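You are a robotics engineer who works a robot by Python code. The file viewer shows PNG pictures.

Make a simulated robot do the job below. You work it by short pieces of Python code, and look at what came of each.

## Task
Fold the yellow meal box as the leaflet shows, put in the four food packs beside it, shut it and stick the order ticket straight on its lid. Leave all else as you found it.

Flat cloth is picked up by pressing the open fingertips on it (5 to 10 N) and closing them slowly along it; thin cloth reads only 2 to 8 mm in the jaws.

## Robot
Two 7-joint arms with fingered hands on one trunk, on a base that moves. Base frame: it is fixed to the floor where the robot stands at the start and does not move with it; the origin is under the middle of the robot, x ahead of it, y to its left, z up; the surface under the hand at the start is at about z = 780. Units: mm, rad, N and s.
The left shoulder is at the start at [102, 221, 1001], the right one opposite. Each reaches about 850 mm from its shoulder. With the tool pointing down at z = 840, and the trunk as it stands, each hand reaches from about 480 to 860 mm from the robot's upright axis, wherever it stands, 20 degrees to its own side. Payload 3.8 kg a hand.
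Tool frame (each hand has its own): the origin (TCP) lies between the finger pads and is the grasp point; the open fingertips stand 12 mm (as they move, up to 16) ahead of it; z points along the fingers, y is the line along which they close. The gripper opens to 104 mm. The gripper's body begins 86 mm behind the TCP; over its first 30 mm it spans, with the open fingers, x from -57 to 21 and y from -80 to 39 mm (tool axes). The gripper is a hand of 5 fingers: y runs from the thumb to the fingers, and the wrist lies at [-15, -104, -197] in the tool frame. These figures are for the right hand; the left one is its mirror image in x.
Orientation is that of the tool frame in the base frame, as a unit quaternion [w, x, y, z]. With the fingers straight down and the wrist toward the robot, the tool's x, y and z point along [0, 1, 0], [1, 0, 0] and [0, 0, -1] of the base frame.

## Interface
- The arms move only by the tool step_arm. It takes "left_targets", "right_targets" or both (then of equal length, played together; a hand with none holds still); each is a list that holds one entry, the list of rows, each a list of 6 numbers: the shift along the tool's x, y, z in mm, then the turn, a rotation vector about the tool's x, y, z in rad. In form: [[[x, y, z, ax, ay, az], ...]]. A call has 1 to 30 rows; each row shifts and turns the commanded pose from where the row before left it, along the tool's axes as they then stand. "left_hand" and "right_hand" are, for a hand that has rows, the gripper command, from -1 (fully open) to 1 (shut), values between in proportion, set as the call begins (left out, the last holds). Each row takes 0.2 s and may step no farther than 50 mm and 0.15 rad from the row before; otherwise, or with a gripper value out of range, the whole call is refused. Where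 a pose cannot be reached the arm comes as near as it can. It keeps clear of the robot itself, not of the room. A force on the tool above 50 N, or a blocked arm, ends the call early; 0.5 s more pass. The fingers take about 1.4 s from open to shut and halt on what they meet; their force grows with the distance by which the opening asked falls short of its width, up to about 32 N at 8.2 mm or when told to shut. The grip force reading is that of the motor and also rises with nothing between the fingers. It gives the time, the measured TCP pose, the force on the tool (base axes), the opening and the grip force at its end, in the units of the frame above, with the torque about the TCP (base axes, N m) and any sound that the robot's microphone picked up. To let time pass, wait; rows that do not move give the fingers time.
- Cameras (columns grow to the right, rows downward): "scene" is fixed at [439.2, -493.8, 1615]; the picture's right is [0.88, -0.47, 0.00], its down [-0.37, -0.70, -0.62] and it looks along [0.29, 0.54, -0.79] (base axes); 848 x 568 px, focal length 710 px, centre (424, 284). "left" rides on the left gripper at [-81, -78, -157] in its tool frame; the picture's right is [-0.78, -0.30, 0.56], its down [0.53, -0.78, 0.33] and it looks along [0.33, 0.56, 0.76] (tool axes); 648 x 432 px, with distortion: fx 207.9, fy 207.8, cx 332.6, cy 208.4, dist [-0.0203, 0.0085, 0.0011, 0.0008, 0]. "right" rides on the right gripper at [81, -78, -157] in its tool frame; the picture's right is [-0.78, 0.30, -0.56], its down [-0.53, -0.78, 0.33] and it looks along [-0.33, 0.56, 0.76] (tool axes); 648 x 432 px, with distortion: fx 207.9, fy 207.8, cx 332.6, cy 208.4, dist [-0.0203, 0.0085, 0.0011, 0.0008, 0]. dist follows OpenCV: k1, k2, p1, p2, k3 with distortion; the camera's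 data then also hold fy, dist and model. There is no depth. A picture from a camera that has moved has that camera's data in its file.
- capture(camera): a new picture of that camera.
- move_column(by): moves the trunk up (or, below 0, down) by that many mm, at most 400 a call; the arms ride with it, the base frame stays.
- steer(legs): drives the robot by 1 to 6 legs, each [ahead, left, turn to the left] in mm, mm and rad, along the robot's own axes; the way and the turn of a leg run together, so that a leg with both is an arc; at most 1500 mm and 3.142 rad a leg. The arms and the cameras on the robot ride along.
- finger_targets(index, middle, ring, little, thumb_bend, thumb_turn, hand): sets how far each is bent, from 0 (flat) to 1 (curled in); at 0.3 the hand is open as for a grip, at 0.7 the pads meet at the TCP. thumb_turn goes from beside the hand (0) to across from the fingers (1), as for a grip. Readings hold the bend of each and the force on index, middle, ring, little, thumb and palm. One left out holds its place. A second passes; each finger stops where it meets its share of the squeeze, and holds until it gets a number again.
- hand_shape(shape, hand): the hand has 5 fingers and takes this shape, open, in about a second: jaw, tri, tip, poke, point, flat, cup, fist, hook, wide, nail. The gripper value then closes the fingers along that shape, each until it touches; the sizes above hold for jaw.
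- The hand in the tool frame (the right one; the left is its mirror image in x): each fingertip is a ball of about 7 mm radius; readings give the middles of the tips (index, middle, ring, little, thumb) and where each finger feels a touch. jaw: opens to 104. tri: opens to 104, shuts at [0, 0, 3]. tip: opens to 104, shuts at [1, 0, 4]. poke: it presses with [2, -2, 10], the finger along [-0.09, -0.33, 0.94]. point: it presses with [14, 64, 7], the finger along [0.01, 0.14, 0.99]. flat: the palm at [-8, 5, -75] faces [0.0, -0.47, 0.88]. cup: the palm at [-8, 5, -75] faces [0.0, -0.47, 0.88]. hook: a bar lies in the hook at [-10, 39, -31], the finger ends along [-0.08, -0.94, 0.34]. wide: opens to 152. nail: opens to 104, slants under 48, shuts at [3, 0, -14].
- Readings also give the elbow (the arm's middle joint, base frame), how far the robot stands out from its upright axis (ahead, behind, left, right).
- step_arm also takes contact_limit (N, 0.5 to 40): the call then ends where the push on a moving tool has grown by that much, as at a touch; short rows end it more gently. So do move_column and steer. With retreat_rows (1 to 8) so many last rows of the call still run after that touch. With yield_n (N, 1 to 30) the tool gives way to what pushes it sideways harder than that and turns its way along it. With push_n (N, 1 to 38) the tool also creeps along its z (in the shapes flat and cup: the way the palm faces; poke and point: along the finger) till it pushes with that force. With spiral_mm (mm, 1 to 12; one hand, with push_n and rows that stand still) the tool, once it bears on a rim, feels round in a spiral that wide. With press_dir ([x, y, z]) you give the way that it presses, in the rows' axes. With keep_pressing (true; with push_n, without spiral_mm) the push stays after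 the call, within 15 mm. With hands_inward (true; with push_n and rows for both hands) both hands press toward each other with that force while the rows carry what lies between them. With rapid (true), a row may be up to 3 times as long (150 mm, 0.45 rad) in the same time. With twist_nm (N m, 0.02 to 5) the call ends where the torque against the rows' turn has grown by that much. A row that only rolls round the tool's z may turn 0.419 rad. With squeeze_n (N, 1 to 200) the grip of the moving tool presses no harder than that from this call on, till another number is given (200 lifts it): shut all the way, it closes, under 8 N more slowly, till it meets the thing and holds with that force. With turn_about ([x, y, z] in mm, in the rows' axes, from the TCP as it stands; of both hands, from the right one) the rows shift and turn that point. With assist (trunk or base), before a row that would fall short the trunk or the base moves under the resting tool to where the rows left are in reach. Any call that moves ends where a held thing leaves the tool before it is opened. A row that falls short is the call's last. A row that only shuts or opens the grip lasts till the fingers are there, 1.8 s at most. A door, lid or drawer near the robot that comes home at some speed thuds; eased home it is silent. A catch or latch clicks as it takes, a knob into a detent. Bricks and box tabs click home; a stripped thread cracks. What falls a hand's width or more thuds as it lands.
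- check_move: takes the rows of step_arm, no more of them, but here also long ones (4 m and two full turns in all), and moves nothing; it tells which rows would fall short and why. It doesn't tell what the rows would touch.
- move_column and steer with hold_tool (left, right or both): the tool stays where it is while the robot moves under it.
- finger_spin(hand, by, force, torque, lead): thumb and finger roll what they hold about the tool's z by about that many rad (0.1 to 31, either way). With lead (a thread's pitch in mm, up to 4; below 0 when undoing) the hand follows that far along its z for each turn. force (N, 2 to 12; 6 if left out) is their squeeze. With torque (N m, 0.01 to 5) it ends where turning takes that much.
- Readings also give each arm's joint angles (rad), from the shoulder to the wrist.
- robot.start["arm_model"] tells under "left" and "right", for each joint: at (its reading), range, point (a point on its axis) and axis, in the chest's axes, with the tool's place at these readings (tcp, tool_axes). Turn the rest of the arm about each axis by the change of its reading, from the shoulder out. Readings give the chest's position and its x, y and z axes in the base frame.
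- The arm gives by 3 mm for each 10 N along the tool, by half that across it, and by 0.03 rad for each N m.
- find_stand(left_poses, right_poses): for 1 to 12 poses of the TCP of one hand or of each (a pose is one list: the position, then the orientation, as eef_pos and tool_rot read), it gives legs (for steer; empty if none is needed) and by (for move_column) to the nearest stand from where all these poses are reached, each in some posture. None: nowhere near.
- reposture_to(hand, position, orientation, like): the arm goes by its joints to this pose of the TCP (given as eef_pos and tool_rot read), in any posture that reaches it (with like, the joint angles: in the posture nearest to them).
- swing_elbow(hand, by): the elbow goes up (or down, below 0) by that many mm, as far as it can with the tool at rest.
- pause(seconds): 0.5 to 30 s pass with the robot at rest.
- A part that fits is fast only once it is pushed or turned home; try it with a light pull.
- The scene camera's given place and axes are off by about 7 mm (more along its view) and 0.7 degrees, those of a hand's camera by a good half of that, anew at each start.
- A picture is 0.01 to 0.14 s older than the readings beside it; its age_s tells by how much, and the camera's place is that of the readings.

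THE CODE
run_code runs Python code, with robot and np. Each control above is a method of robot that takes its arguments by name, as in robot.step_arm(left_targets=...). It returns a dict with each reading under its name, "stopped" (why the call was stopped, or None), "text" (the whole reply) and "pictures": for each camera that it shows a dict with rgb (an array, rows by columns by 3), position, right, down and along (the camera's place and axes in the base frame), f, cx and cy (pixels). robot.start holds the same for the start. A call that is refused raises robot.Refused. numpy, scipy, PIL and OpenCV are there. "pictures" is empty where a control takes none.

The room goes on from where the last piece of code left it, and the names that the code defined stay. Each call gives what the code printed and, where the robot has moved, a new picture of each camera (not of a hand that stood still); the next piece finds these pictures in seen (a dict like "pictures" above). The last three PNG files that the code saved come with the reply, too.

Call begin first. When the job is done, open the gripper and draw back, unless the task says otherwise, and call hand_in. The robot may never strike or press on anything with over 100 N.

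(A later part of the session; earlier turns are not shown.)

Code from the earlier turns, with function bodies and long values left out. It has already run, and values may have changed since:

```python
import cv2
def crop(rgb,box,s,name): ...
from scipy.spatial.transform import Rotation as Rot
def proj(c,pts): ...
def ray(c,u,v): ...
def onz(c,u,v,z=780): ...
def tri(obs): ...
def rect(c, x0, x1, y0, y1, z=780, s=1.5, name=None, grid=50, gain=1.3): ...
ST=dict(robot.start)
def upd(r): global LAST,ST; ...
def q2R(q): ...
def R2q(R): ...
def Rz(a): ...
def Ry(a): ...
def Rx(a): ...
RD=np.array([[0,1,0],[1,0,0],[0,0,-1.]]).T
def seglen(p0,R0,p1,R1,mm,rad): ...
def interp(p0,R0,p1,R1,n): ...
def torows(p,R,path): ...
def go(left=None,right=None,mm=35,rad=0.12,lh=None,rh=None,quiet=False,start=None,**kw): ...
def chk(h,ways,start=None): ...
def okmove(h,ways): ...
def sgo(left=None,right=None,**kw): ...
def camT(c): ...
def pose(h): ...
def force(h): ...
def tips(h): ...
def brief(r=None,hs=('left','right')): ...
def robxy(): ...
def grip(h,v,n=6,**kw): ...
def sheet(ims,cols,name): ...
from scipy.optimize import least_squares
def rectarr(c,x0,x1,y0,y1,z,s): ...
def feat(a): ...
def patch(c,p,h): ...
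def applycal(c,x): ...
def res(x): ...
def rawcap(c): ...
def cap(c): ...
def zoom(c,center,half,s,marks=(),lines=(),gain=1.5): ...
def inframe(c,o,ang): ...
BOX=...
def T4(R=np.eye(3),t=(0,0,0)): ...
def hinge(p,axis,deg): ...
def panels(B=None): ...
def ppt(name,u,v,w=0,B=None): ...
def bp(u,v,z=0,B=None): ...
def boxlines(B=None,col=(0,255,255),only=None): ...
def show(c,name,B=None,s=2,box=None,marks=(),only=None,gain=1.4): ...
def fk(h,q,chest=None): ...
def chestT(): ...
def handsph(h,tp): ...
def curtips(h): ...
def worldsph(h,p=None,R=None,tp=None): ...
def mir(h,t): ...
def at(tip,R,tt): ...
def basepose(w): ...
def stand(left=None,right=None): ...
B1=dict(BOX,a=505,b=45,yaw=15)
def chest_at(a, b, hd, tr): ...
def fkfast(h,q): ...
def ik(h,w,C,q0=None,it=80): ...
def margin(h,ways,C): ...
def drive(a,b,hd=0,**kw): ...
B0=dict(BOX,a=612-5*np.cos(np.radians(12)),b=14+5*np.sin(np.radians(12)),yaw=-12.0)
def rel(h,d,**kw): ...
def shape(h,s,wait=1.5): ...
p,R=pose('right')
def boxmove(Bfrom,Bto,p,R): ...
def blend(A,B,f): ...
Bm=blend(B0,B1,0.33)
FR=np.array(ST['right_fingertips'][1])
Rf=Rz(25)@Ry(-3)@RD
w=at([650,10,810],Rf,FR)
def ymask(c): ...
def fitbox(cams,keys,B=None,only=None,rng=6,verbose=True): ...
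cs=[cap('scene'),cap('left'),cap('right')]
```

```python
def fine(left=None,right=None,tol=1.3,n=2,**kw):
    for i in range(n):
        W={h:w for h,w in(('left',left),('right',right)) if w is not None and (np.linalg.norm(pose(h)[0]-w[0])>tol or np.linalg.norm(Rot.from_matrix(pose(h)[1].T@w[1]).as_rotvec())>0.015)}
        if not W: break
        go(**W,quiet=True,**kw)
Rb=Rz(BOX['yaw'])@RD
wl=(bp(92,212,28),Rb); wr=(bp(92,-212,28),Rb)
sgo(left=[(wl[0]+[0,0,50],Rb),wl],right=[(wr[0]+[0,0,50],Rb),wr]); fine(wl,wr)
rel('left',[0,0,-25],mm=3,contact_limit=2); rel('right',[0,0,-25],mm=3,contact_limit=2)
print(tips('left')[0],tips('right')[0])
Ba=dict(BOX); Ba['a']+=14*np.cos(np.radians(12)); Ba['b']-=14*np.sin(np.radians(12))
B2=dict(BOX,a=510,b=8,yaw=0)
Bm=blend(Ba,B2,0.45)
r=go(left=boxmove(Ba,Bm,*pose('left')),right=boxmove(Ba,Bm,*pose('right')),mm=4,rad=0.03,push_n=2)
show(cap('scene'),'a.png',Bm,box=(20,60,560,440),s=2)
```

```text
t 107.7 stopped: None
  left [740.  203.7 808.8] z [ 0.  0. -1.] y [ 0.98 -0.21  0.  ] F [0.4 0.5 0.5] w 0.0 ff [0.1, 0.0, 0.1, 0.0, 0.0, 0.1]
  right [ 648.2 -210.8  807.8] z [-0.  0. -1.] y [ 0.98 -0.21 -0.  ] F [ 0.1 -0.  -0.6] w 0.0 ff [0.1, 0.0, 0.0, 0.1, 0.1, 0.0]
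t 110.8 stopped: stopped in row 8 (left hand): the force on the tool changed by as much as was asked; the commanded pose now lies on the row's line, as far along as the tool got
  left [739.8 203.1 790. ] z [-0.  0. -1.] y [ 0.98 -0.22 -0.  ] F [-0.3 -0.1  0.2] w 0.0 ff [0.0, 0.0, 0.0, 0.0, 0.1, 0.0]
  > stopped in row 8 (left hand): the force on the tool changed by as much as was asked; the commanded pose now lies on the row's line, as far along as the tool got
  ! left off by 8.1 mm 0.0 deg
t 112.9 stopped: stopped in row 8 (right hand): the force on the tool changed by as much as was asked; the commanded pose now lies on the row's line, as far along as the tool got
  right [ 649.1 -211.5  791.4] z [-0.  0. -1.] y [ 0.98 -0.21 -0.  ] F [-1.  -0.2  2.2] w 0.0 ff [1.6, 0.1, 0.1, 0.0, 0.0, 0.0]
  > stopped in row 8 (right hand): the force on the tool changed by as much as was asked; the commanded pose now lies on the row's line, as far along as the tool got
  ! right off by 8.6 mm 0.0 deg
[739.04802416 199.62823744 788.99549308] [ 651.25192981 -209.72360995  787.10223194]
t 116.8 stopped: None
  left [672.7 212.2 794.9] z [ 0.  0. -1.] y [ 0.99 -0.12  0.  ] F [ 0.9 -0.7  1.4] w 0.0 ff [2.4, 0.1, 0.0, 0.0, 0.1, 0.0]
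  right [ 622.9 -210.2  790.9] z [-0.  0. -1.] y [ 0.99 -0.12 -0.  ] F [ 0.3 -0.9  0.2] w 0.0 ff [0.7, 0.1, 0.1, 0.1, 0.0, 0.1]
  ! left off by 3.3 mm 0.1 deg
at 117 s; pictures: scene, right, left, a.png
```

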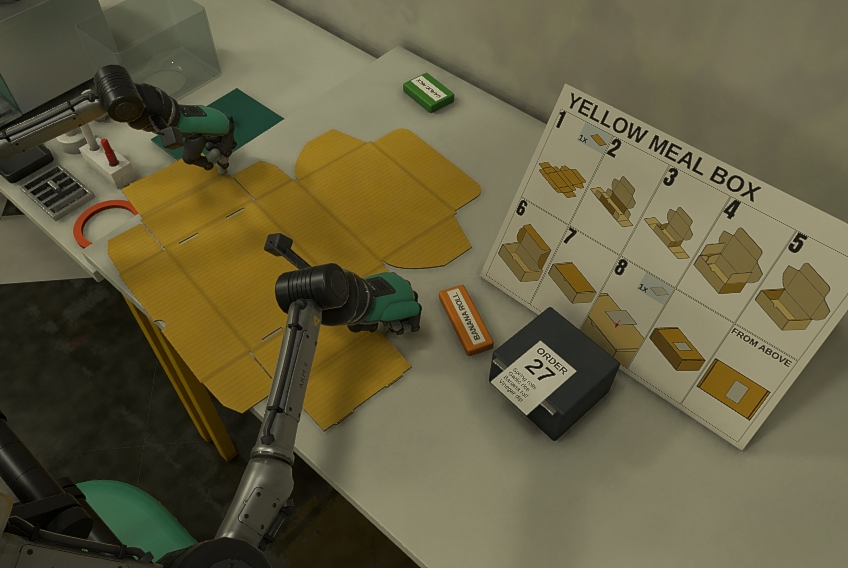

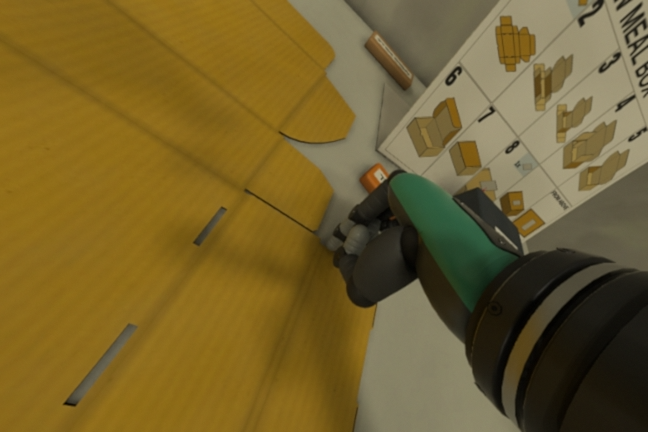

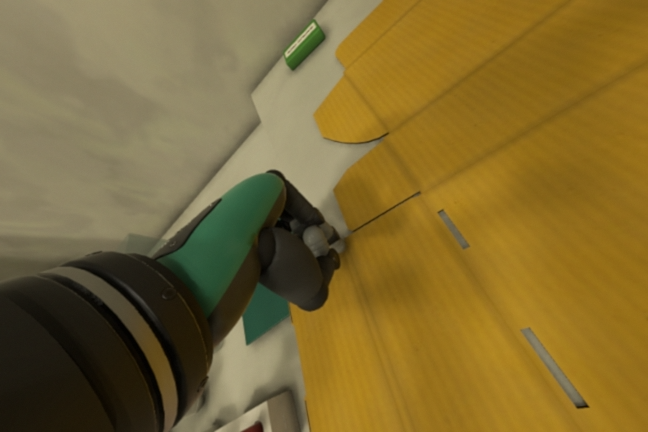

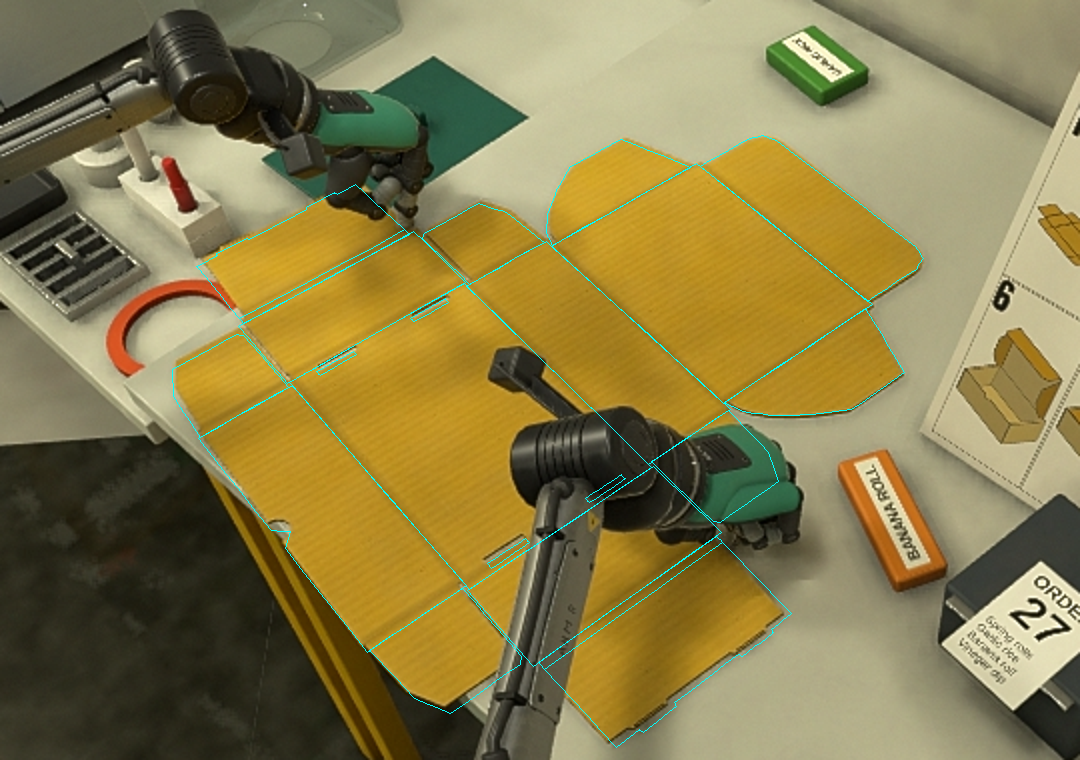

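```python
BOX.update(Bm); BOX.update(fitbox([cap('scene'),cap('left'),cap('right')],['a','b','yaw']))
print(tips('left')[0],tips('right')[0])
Rb=Rz(BOX['yaw'])@RD
wl=(bp(92,216,22),Rb); wr=(bp(92,-216,22),Rb)
go(left=[(pose('left')[0]+[0,0,10],Rb),wl],right=[(pose('right')[0]+[0,0,10],Rb),wr],quiet=True); fine(wl,wr)
rel('left',[0,0,-18],mm=3,contact_limit=2.5,quiet=True); rel('right',[0,0,-18],mm=3,contact_limit=2.5,quiet=True)
Ba=dict(BOX); Ba['a']+=14*np.cos(np.radians(BOX['yaw'])); Ba['b']+=14*np.sin(np.radians(BOX['yaw']))
r=go(left=boxmove(Ba,B2,*pose('left')),right=boxmove(Ba,B2,*pose('right')),mm=4,rad=0.03,push_n=2)
go(left=(pose('left')[0]+[10,0,100],pose('left')[1]),right=(pose('right')[0]+[10,0,100],pose('right')[1]),quiet=True)
BOX.update(B2); BOX.update(fitbox([cap('scene'),cap('left'),cap('right')],['a','b','yaw'],rng=10))
show(cap('scene'),'a.png',box=(20,60,560,460),s=2)
```

```text
{'a': 570.8, 'b': 14.3, 'yaw': -7.6} n 232 med 0.3
[671.72642194 210.65836977 793.1       ] [ 623.86234286 -208.35265844  788.20772651]
t 121.1 stopped: stopped in row 6 (left hand): the force on the tool changed by as much as was asked; the commanded pose now lies on the row's line, as far along as the tool got
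  left [692.  215.3 790.5] z [-0. -0. -1.] y [ 0.99 -0.13 -0.  ] F [-0.5  0.8  0.8] w 0.0 ff [0.1, 0.1, 0.1, 0.1, 0.0, 0.1]
  > stopped in row 6 (left hand): the force on the tool changed by as much as was asked; the commanded pose now lies on the row's line, as far along as the tool got
  ! left off by 7.7 mm 0.0 deg
t 122.8 stopped: stopped in row 6 (right hand): the force on the tool changed by as much as was asked; the commanded pose now lies on the row's line, as far along as the tool got
  right [ 634.4 -209.4  790.4] z [ 0. -0. -1.] y [ 0.99 -0.13  0.  ] F [-0.2  0.6  0.7] w 0.0 ff [0.4, 0.0, 0.0, 0.1, 0.0, 0.0]
  > stopped in row 6 (right hand): the force on the tool changed by as much as was asked; the commanded pose now lies on the row's line, as far along as the tool got
  ! right off by 6.9 mm 0.0 deg
t 128.5 stopped: None
  left [589.9 224.1 792.4] z [ 0. -0. -1.] y [1. 0. 0.] F [-0.2  0.5  2.6] w 0.0 ff [2.6, 0.0, 0.0, 0.0, 0.0, 0.0]
  right [ 588.2 -206.4  791.3] z [ 0. -0. -1.] y [1. 0. 0.] F [-0.4 -0.2 -0.3] w 0.0 ff [0.0, 0.1, 0.0, 0.0, 0.1, 0.0]
  ! right off by 4.2 mm 0.1 deg
{'a': 535.4, 'b': 15.4, 'yaw': -6.7} n 305 med 0.45
at 130 s; pictures: scene, right, left, a.png
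```

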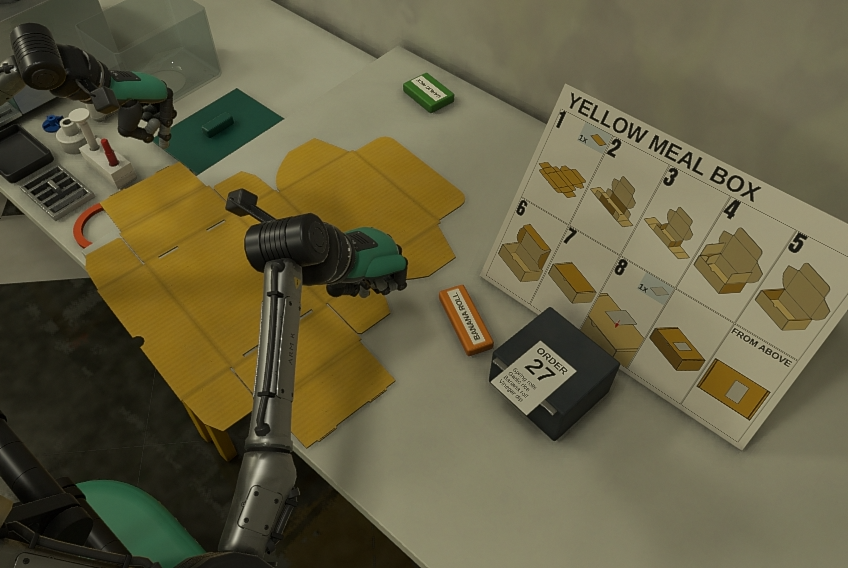

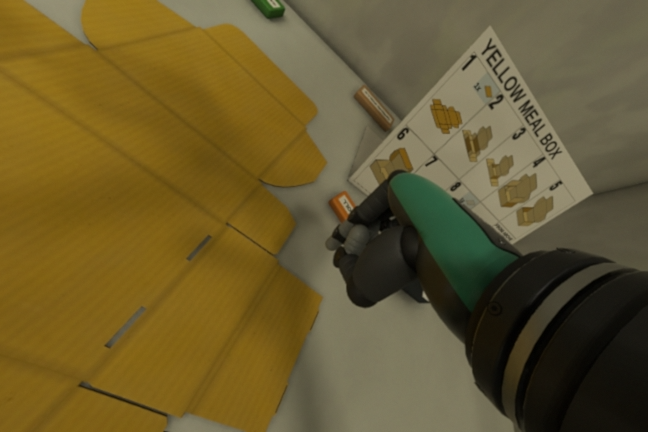

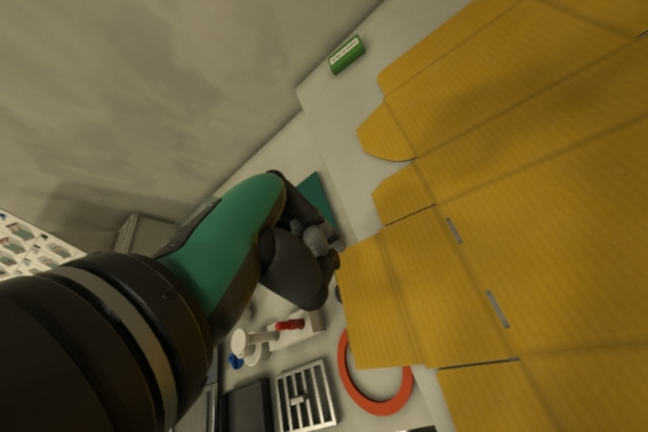

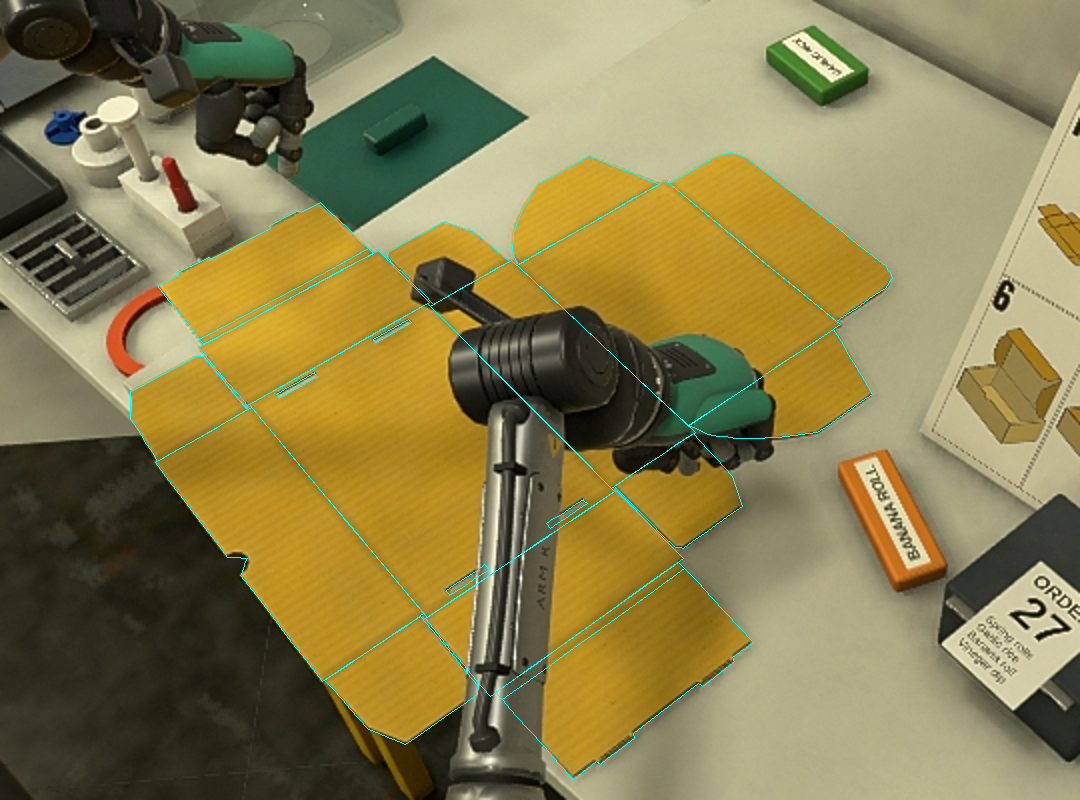

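```python
go(left=([560,260,960],Ry(-10)@RD),right=([560,-150,930],Rz(30)@RD),quiet=True)
upd(robot.hand_shape(shape='jaw',hand='right')); upd(robot.hand_shape(shape='flat',hand='left'))
drive(-35,70)
Rh=Rz(BOX['yaw']+60)@RD
w=(bp(28,-35,30),Rh)
sgo(right=[(w[0]+[0,0,80],Rh),w]); fine(right=w)
rel('right',[0,0,-25],mm=3,contact_limit=3,quiet=True)
r=upd(robot.step_arm(right_targets=[[[0]*6]*6],push_n=14,keep_pressing=True)); brief(r,('right',))
print(ST['left_fingertips'])
FL=np.array(ST['left_fingertips'][1])
Rp=Rz(-25)@Ry(-15)@RD
pre=at(bp(-79-110,45,-18),Rp,FL)
print(okmove('left',[(pre[0]+[0,60,150],Rp),pre]))
sgo(left=[(pre[0]+[20,80,170],Rp),(pre[0]+[0,0,60],Rp)])
print(np.round(tips('left')),ST['left_joint angles'],ST['left_elbow'])
```

```text
! right off by 4.6 mm 0.2 deg
at [-33.4  72.4  -0.2] None
t 136.5 stopped: None
  right [556.6 -24.1 807.2] z [-0.01 -0.   -1.  ] y [ 0.6  0.8 -0. ] F [-0.2  0.3  0.2] w 98.2 ff [0.0, 0.1, 0.1, 0.1, 0.0, 0.0]
  ! right off by 4.0 mm 0.4 deg
  ! right off by 3.3 mm 0.4 deg
t 139.8 stopped: stopped in row 8 (right hand): the force on the tool changed by as much as was asked; the commanded pose now lies on the row's line, as far along as the tool got
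  right [560.8 -22.8 794. ] z [ 0.    0.01 -1.  ] y [0.6  0.8  0.01] F [-0.5 -0.6 -0.2] w 97.7 ff [0.1, 0.2, 0.0, 0.2, 0.0, 0.0]
  > stopped in row 8 (right hand): the force on the tool changed by as much as was asked; the commanded pose now lies on the row's line, as far along as the tool got
  ! right off by 9.2 mm 0.1 deg
t 141.6 stopped: None
  right [560.2 -23.  792. ] z [ 0.02  0.02 -1.  ] y [0.6  0.8  0.03] F [-2.2 -2.9 13.3] w 97.8 ff [0.0, 11.6, 0.0, 0.1, 1.9, 0.0]
[[-11.7, 95.9, -25.1], [10.9, 105.5, -18.4], [33.0, 97.9, -24.0], [55.0, 76.0, -36.1], [-39.9, 56.6, -47.8]]
row 1, 2 (row 1: joint 4 at its end (1 is at the shoulder); short by 159.0 mm and 0.262 rad; another posture of the arm reaches the last pose; with assist the robot looks for a place from which the rows are in reach)
Traceback (most recent call last):
  File "code29", line 14, in <module>
    sgo(left=[(pre[0]+[20,80,170],Rp),(pre[0]+[0,0,60],Rp)])
    ~~~^^^^^^^^^^^^^^^^^^^^^^^^^^^^^^^^^^^^^^^^^^^^^^^^^^^^^
  File "code8", line 8, in sgo
    if m and not str(m).lower().startswith(('no','none')): raise RuntimeError(h+': '+str(m))
                                                           ^^^^^^^^^^^^^^^^^^^^^^^^^^^^^^^^^
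RuntimeError: left: row 1, 2 (row 1: joint 4 at its end (1 is at the shoulder); short by 131.0 mm and 0.244 rad; another posture of the arm reaches the last pose; with assist the robot looks for a place from which the rows are in reach)
at 142 s; pictures: scene, right, left
```

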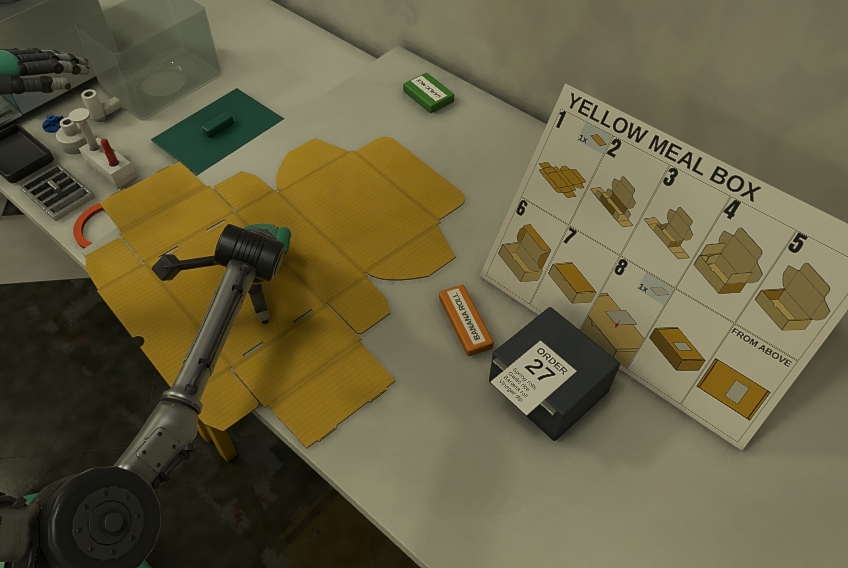

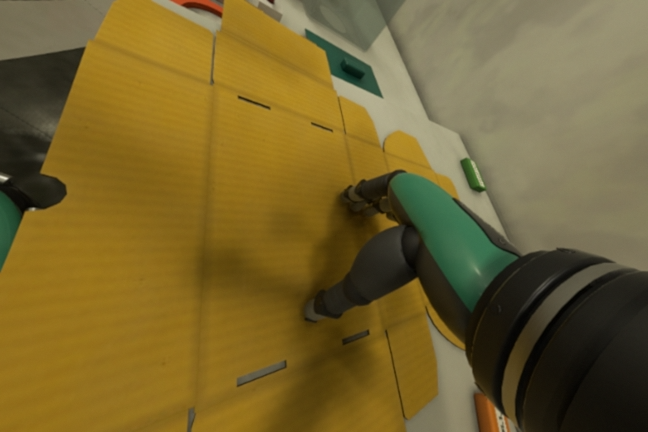

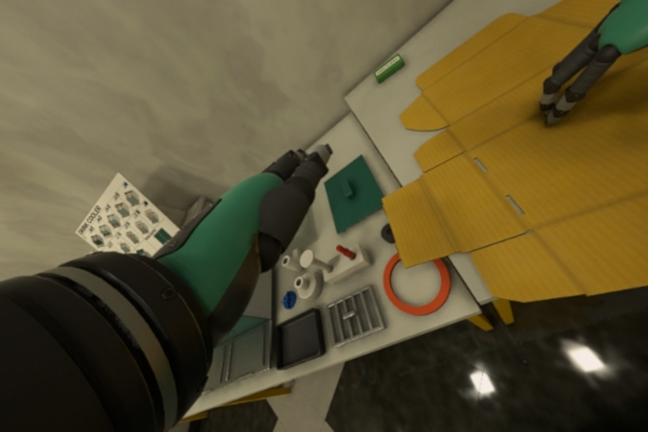

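```python
path=[(pre[0]+[110,90,110],Rp),(pre[0]+[0,0,55],Rp),pre]
fold=[at(ppt('front',-79-60,45,-9,dict(BOX,front=t)),Rp,FL) for t in(-10,10,30,50,70,90,105,120)]
print(okmove('left',path+fold))
sgo(left=path); fine(left=pre)
print(np.round(tips('left')),ST['left_joint angles'],ST['left_elbow'])
```

```text
None
t 147.3 stopped: None
  left [259.1 112.7 718.3] z [ 0.23 -0.11 -0.97] y [ 0.88 -0.41  0.26] F [ 0.6 -0.3  0.1] w 96.1 ff [0.0, 0.0, 0.1, 0.0, 0.0, 0.1]
[[334.  69. 766.]
 [354.  84. 762.]
 [355. 108. 766.]
 [343. 138. 772.]
 [283.  61. 778.]] [-0.482, 0.422, -0.545, 2.213, -0.323, -0.632, 0.415] [-259.1, 330.3, 935.1]
at 148 s; pictures: scene, right, left
```

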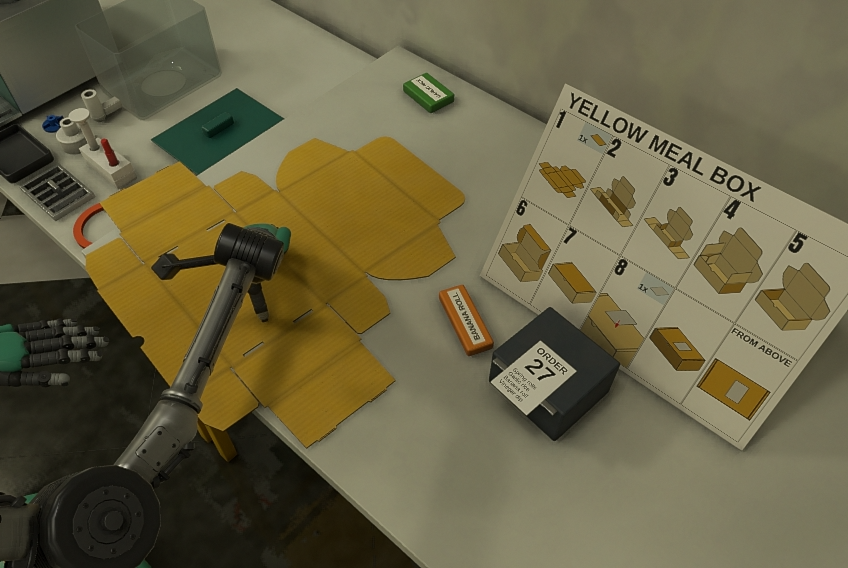

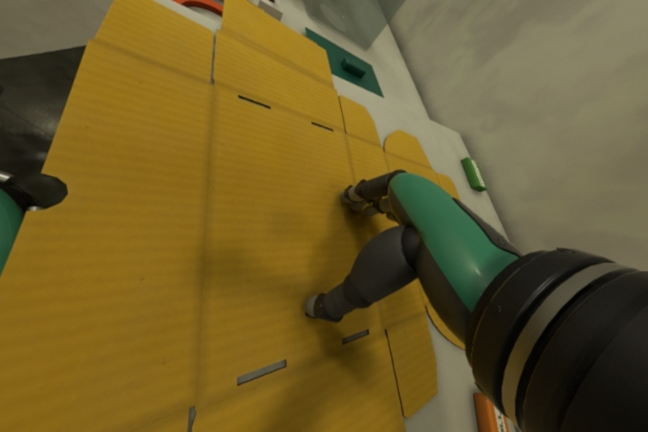

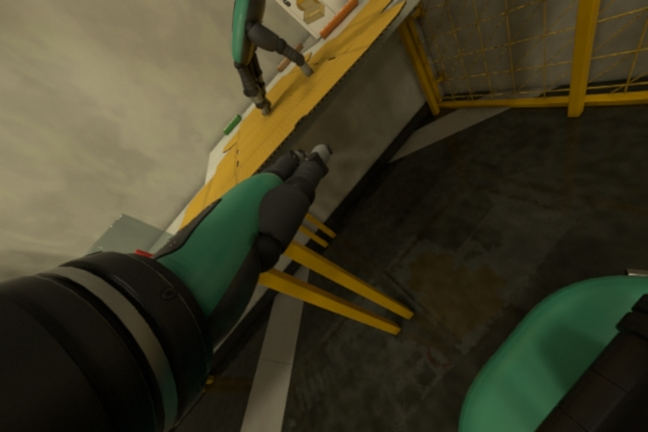

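```python
def foldpath(name,key,u,v,w,angs,R,tt,B=None):
    B=B or BOX
    return [at(ppt(name,u,v,w,dict(B,**{key:t})),R,tt) for t in angs]
for angs in([-10],[0,10,20,30],[40,50,60],[70,80,90]):
    r=go(left=foldpath('front','front',-139,45,-9,angs,Rp,FL),mm=6,quiet=True)
    print(angs[-1],np.round(force('left'),1),r['left_finger forces'],np.round(force('right'),1))
    if r['stopped']: break
BOX['front']=90
i1=show(cap('scene'),None,box=(40,120,440,460),s=1.6)
go(left=foldpath('front','front',-139,45,-9,[80,70,60,50,40,30],Rp,FL),mm=6,quiet=True)
i2=show(cap('scene'),None,box=(40,120,440,460),s=1.6)
sheet([i1,i2],2,'a.png')
```

```text
-10 [-1.3  0.6 -0.3] [0.1, 1.1, 0.3, 0.1, 0.0, 0.0] [-2.9 -2.6 14.1]
  ! left off by 3.0 mm 0.5 deg
30 [-0.9  0.8 -4.7] [0.1, 1.8, 2.7, 0.0, 0.0, 0.0] [ 0.6  0.1 14.6]
60 [-2.4  1.9 -4.5] [0.0, 2.4, 3.0, 0.1, 0.1, 0.0] [ 4.5  0.8 14.4]
90 [-3.6  0.2 -2.8] [0.0, 4.2, 0.1, 0.0, 0.0, 0.0] [ 2.3  0.1 12.1]
at 161 s; pictures: scene, left, a.png
```

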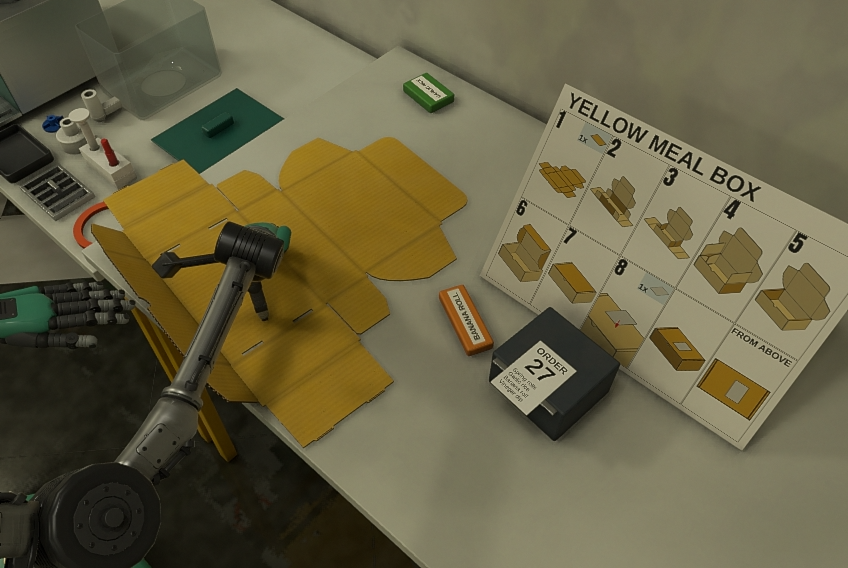

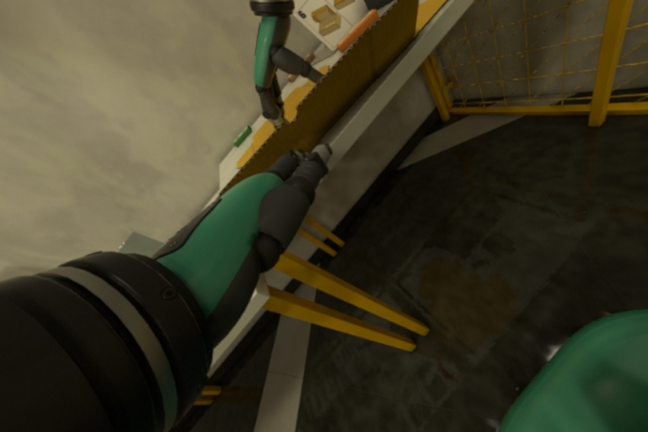

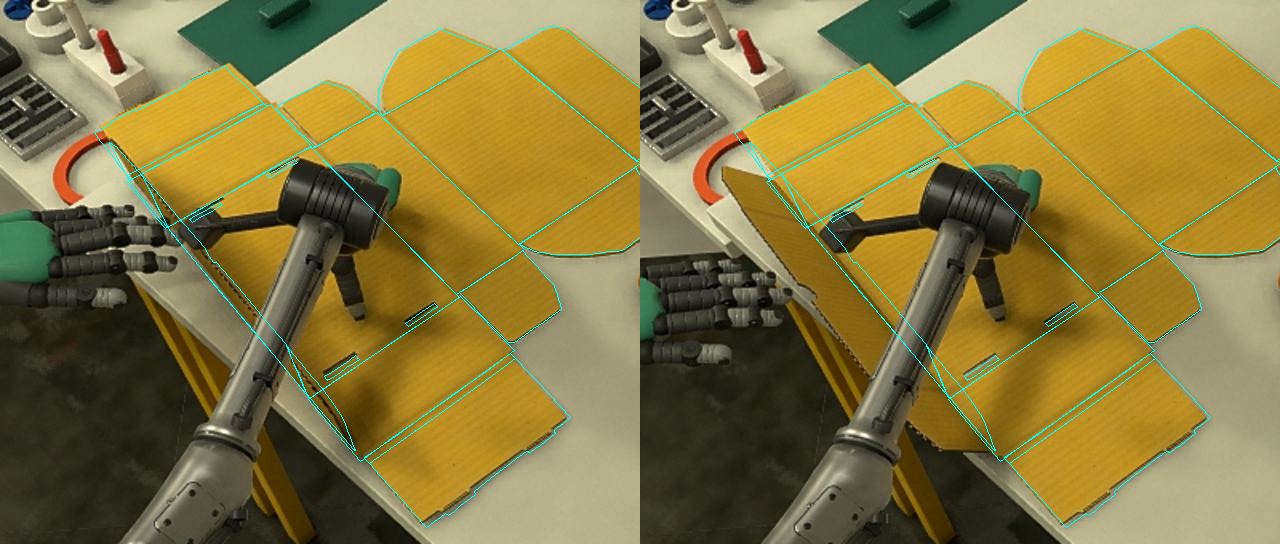

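```python
cs=[cap('scene'),cap('right'),cap('left')]
BOX['front']=55
BOX.update(fitbox(cs[:1],['a','b','yaw','front'],rng=8))
BOX.update(fitbox(cs,['a','b','yaw','front'],rng=4))
sheet([show(cs[0],None,box=(40,120,440,460),s=1.6),show(cs[1],None,s=1),show(cs[2],None,s=1)],2,'a.png')
print(np.round(tips('left')))
```

```text
{'a': 537.8, 'b': 16.9, 'yaw': -7.8, 'front': 52.0} n 163 med 0.25
{'a': 538.0, 'b': 17.2, 'yaw': -7.8, 'front': 51.9} n 310 med 0.53
[[388.  59. 810.]
 [408.  75. 808.]
 [409.  98. 809.]
 [396. 129. 815.]
 [336.  52. 821.]]
at 163 s; pictures: a.png
```

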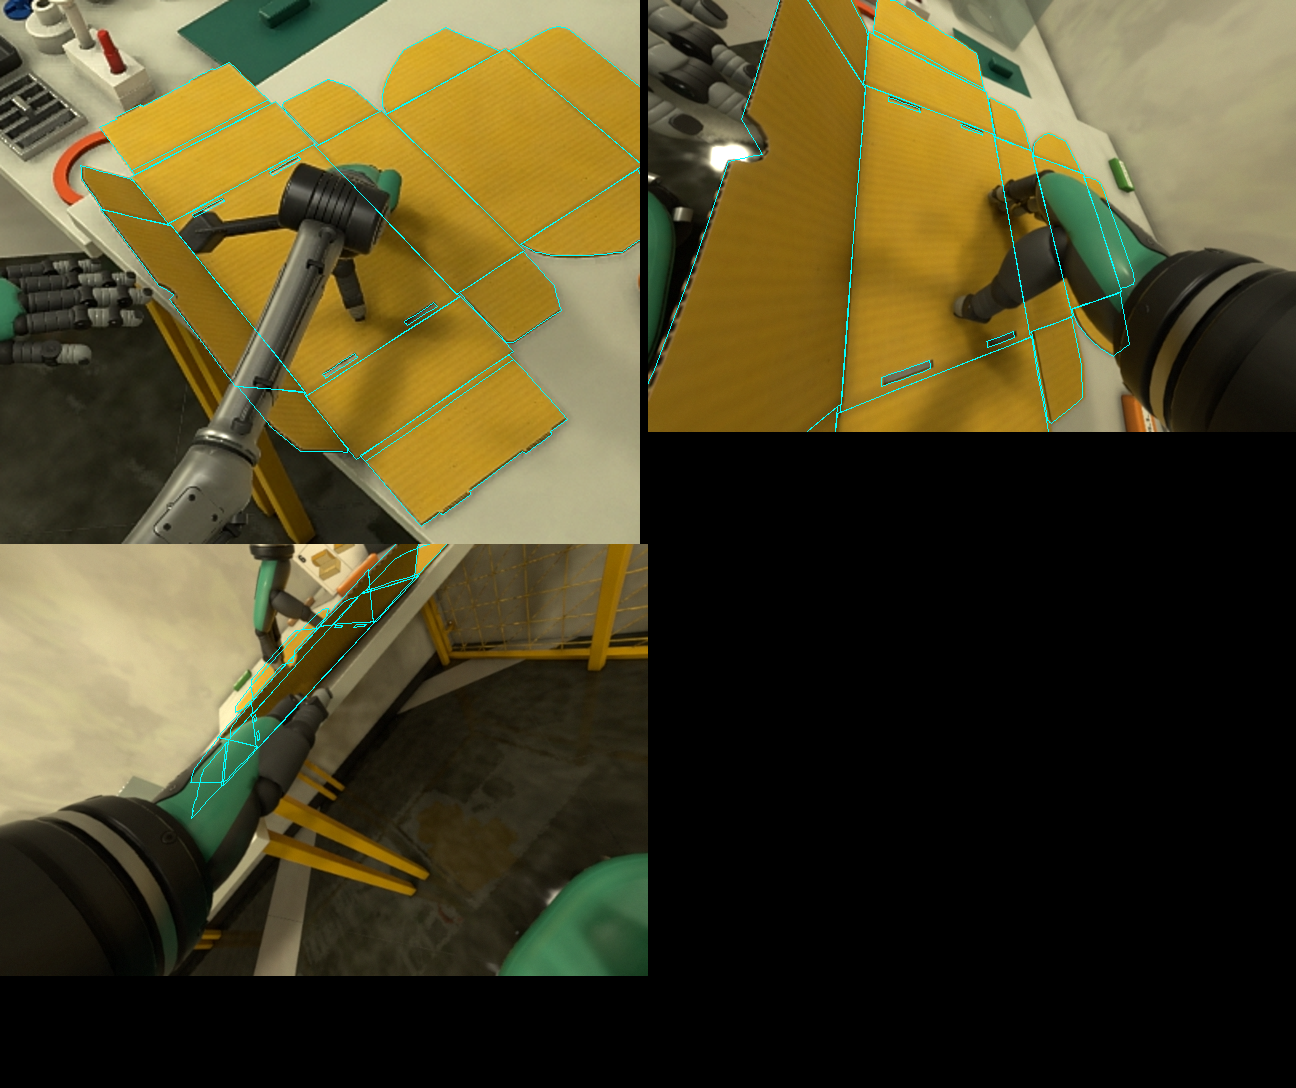

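```python
r=upd(robot.step_arm(right_targets=[[[0]*6]*4],push_n=20,keep_pressing=True))
for angs in([45,60,75,90],[100,110,116,122]):
    r=go(left=foldpath('front','front',-141,45,-9,angs,Rp,FL),mm=6,quiet=True)
    print(angs[-1],np.round(force('left'),1),r['left_finger forces'],np.round(force('right'),1))
    if r['stopped']: break
cs=[cap('scene'),cap('right')]
Bx=fitbox(cs,['a','b','yaw','front'],dict(BOX,front=118),rng=6)
i1=show(cs[0],None,Bx,box=(40,120,440,460),s=1.6)
go(left=foldpath('front','front',-141,45,-9,[110,100,90,80,70,60],Rp,FL),mm=6,quiet=True)
cs=[cap('scene'),cap('right')]
BOX.update(fitbox(cs,['a','b','yaw','front'],dict(Bx,front=82),rng=9))
sheet([i1,show(cs[0],None,box=(40,120,440,460),s=1.6),show(cs[1],None,s=1)],2,'a.png')
```

```text
! left off by 3.4 mm 0.5 deg
90 [-3.4 -0.2 -1.9] [0.1, 3.7, 0.0, 0.1, 0.0, 0.1] [ 0.7  0.2 19.3]
122 [-3.6  0.5  0.4] [0.0, 3.2, 0.1, 0.0, 0.0, 0.1] [ 0.2  0.  18.2]
{'a': 538.0, 'b': 17.3, 'yaw': -7.8, 'front': 117.8} n 279 med 0.49
{'a': 538.1, 'b': 17.3, 'yaw': -7.8, 'front': 80.9} n 317 med 0.49
at 176 s; pictures: scene, left, a.png
```

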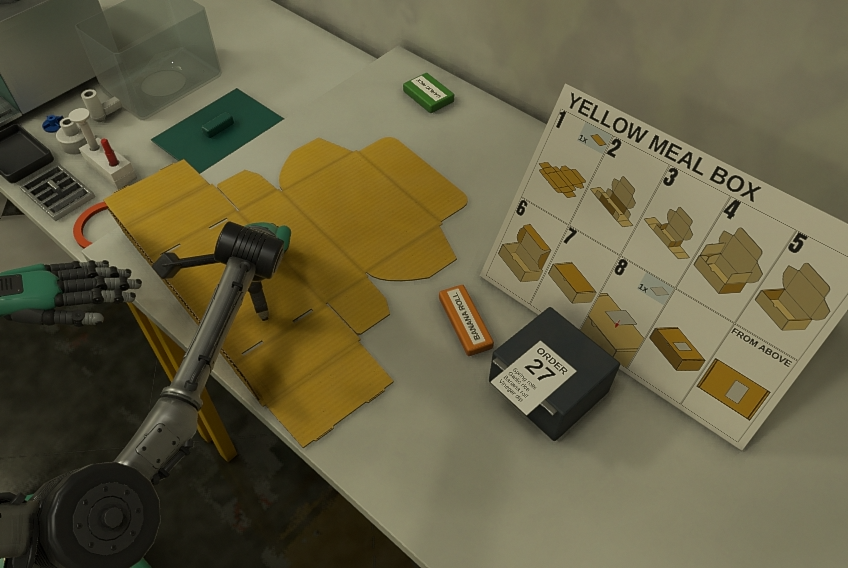

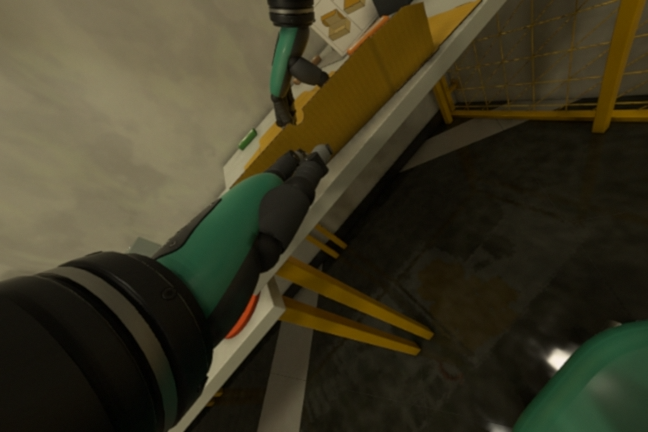

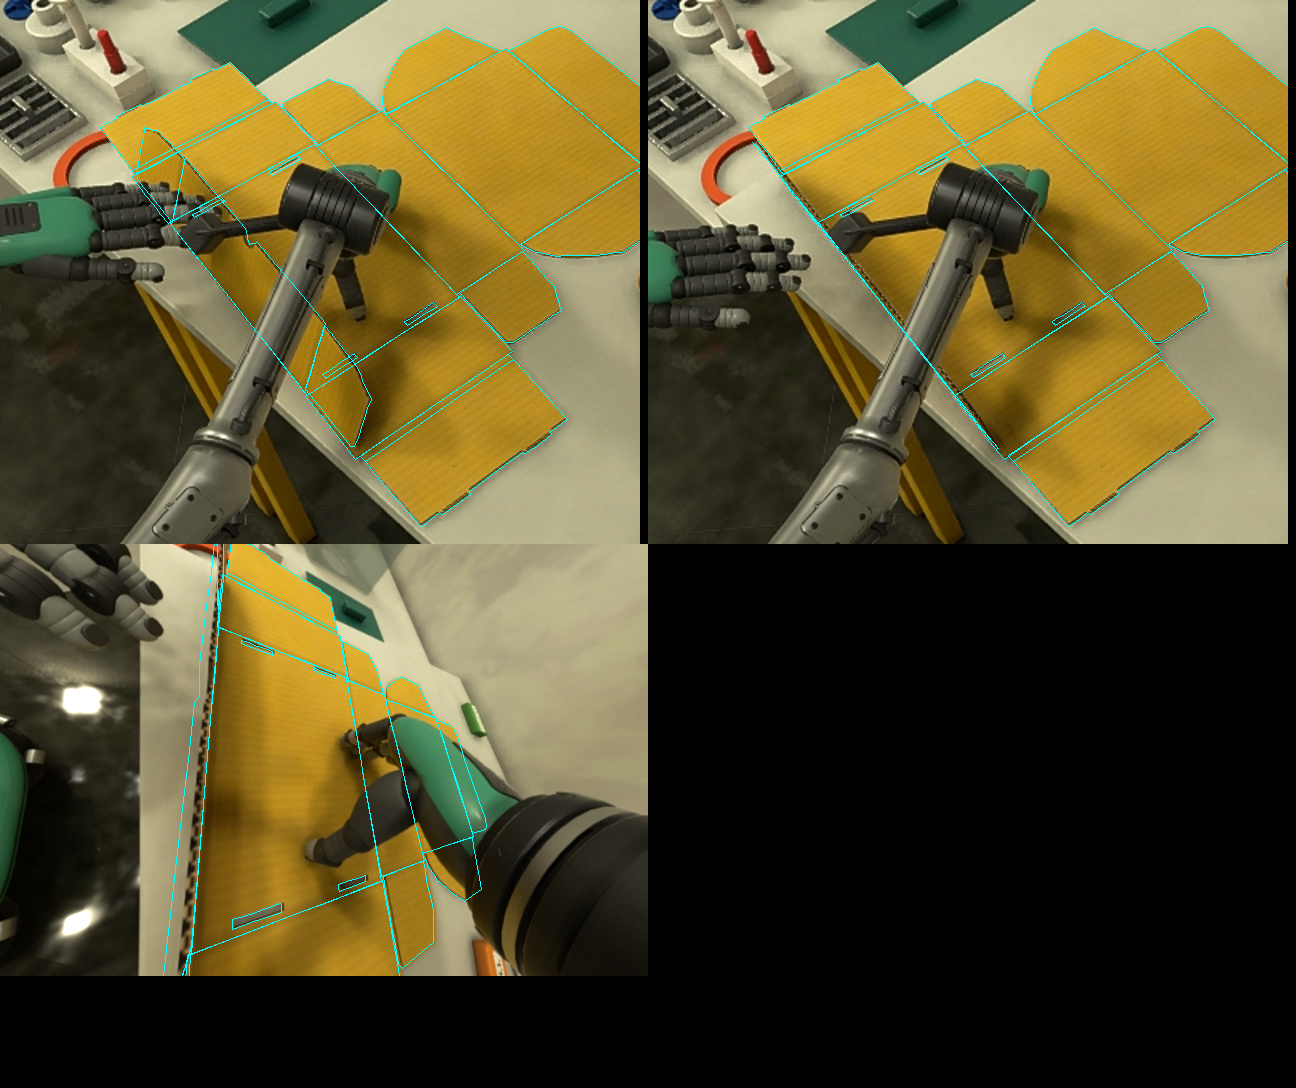

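```python
def multi(c,key,vals,only,B=None,box=None,s=2):
    B=B or BOX; cols=[(255,0,0),(0,255,0),(0,255,255),(255,0,255),(255,255,255)]
    L=[l for v,col in zip(vals,cols) for l in boxlines(dict(B,**{key:v}),col,only)]
    H,W=c['rgb'].shape[:2]; box=box or (0,0,W,H)
    return zoom(c,((box[0]+box[2])/2,(box[1]+box[3])/2),((box[2]-box[0])/2,(box[3]-box[1])/2),s,(),L,gain=1.4)
sheet([multi(cs[1],'front',[82,86,90],['front'],box=(130,60,290,240),s=4),multi(cs[0],'front',[82,86,90],['front'],box=(90,200,250,380),s=4)],2,'a.png')
```

```text
at 176 s; pictures: a.png
```

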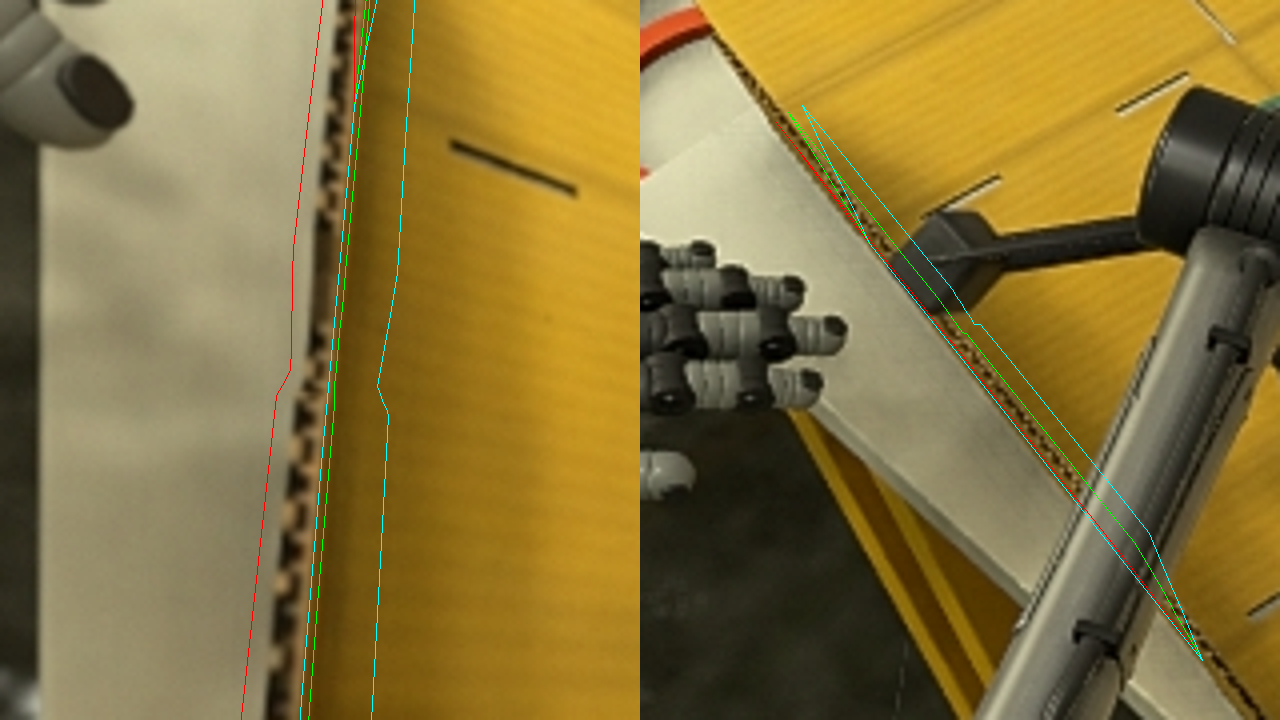

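```python
go(left=foldpath('front','front',-141,45,-9,[75,90,100,110,118,123,126.5],Rp,FL),mm=6,quiet=True)
print(np.round(force('left'),1))
go(left=foldpath('front','front',-141,45,-9,[115,100,85,70,60],Rp,FL),mm=8,quiet=True)
cs=[cap('scene'),cap('right')]
sheet([multi(cs[1],'front',[86,90,94],['front'],box=(130,60,290,240),s=4),multi(cs[0],'front',[86,90,94],['front'],box=(90,200,250,380),s=4)],2,'a.png')
```

```text
[-3.9  1.  -0.5]
at 185 s; pictures: scene, a.png
```

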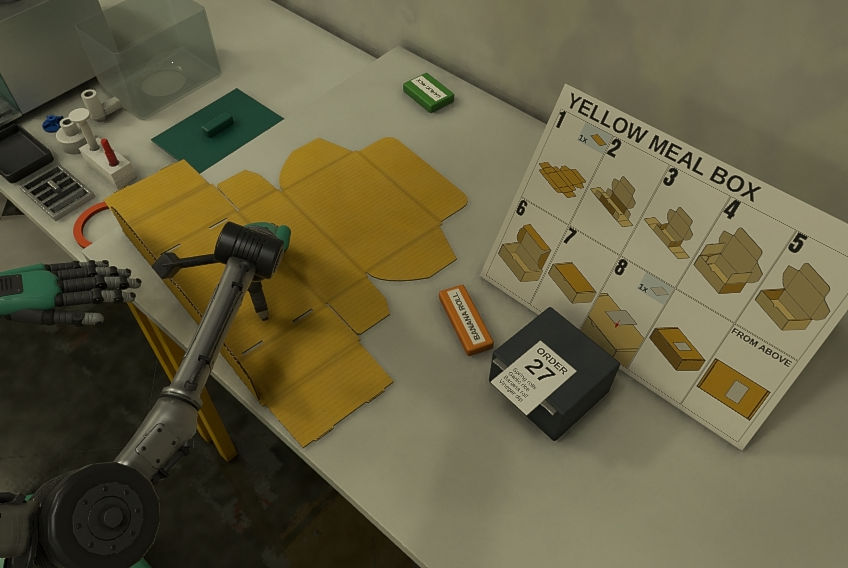

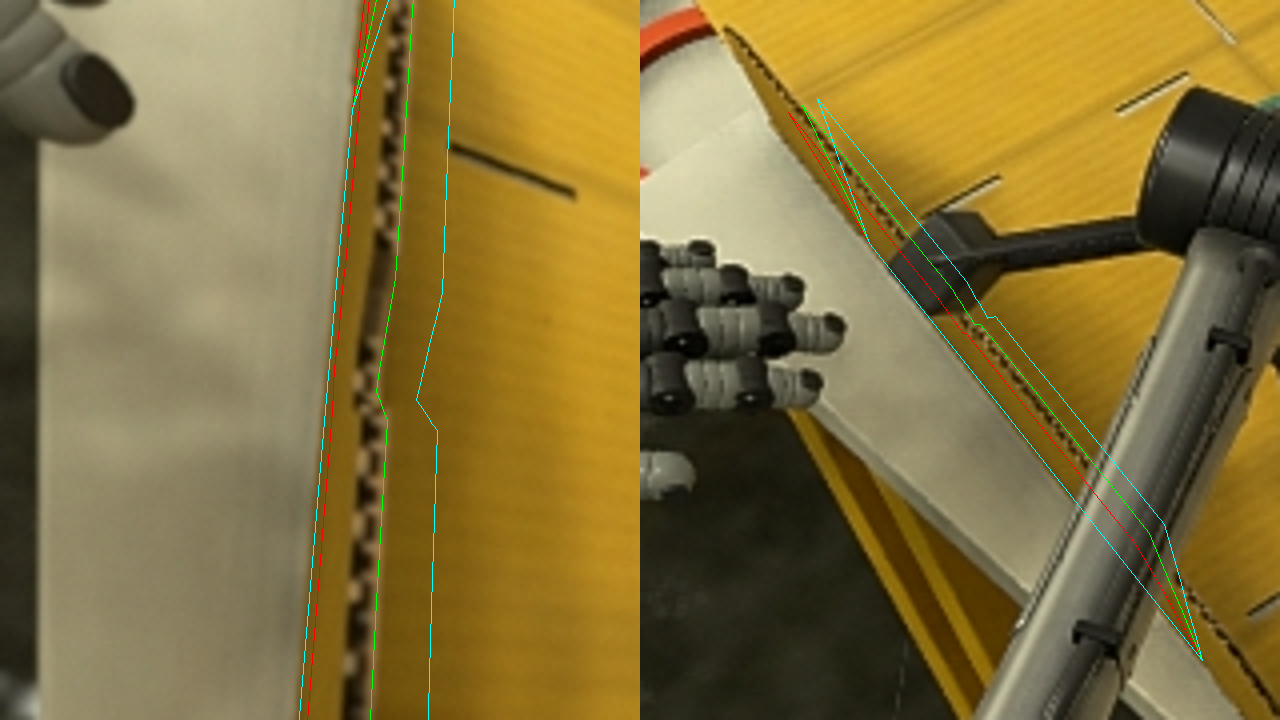

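```python
BOX['front']=89.5
p,R=pose('left')
sgo(left=[(p+[30,90,70],R),(np.array([480,300,930.]),Rz(0)@Ry(-10)@RD)],quiet=True)
rel('right',[0,0,130],quiet=True)
shape('left','jaw',1)
VL1=cap('left')
sgo(left=([600,330,1000],Rz(10)@Ry(-5)@RD)); VL2=cap('left'); sc=cap('scene'); VR1=cap('right')
show(sc,'a.png',B=False,box=(0,0,300,260),s=4)
sheet([show(VL1,None,B=False,box=(200,160,480,432),s=2.4),show(VL2,None,B=False,box=(200,160,480,432),s=2.4)],2,'b.png')
```

```text
! right off by 16.5 mm 1.5 deg
t 194.5 stopped: None
  left [ 597.8  330.5 1000.9] z [ 0.08  0.01 -1.  ] y [0.98 0.17 0.08] F [-0.6  0.7  0. ] w 95.3 ff [0.1, 0.0, 0.0, 0.0, 0.0, 0.1]
at 195 s; pictures: scene, right, left, a.png, b.png
```

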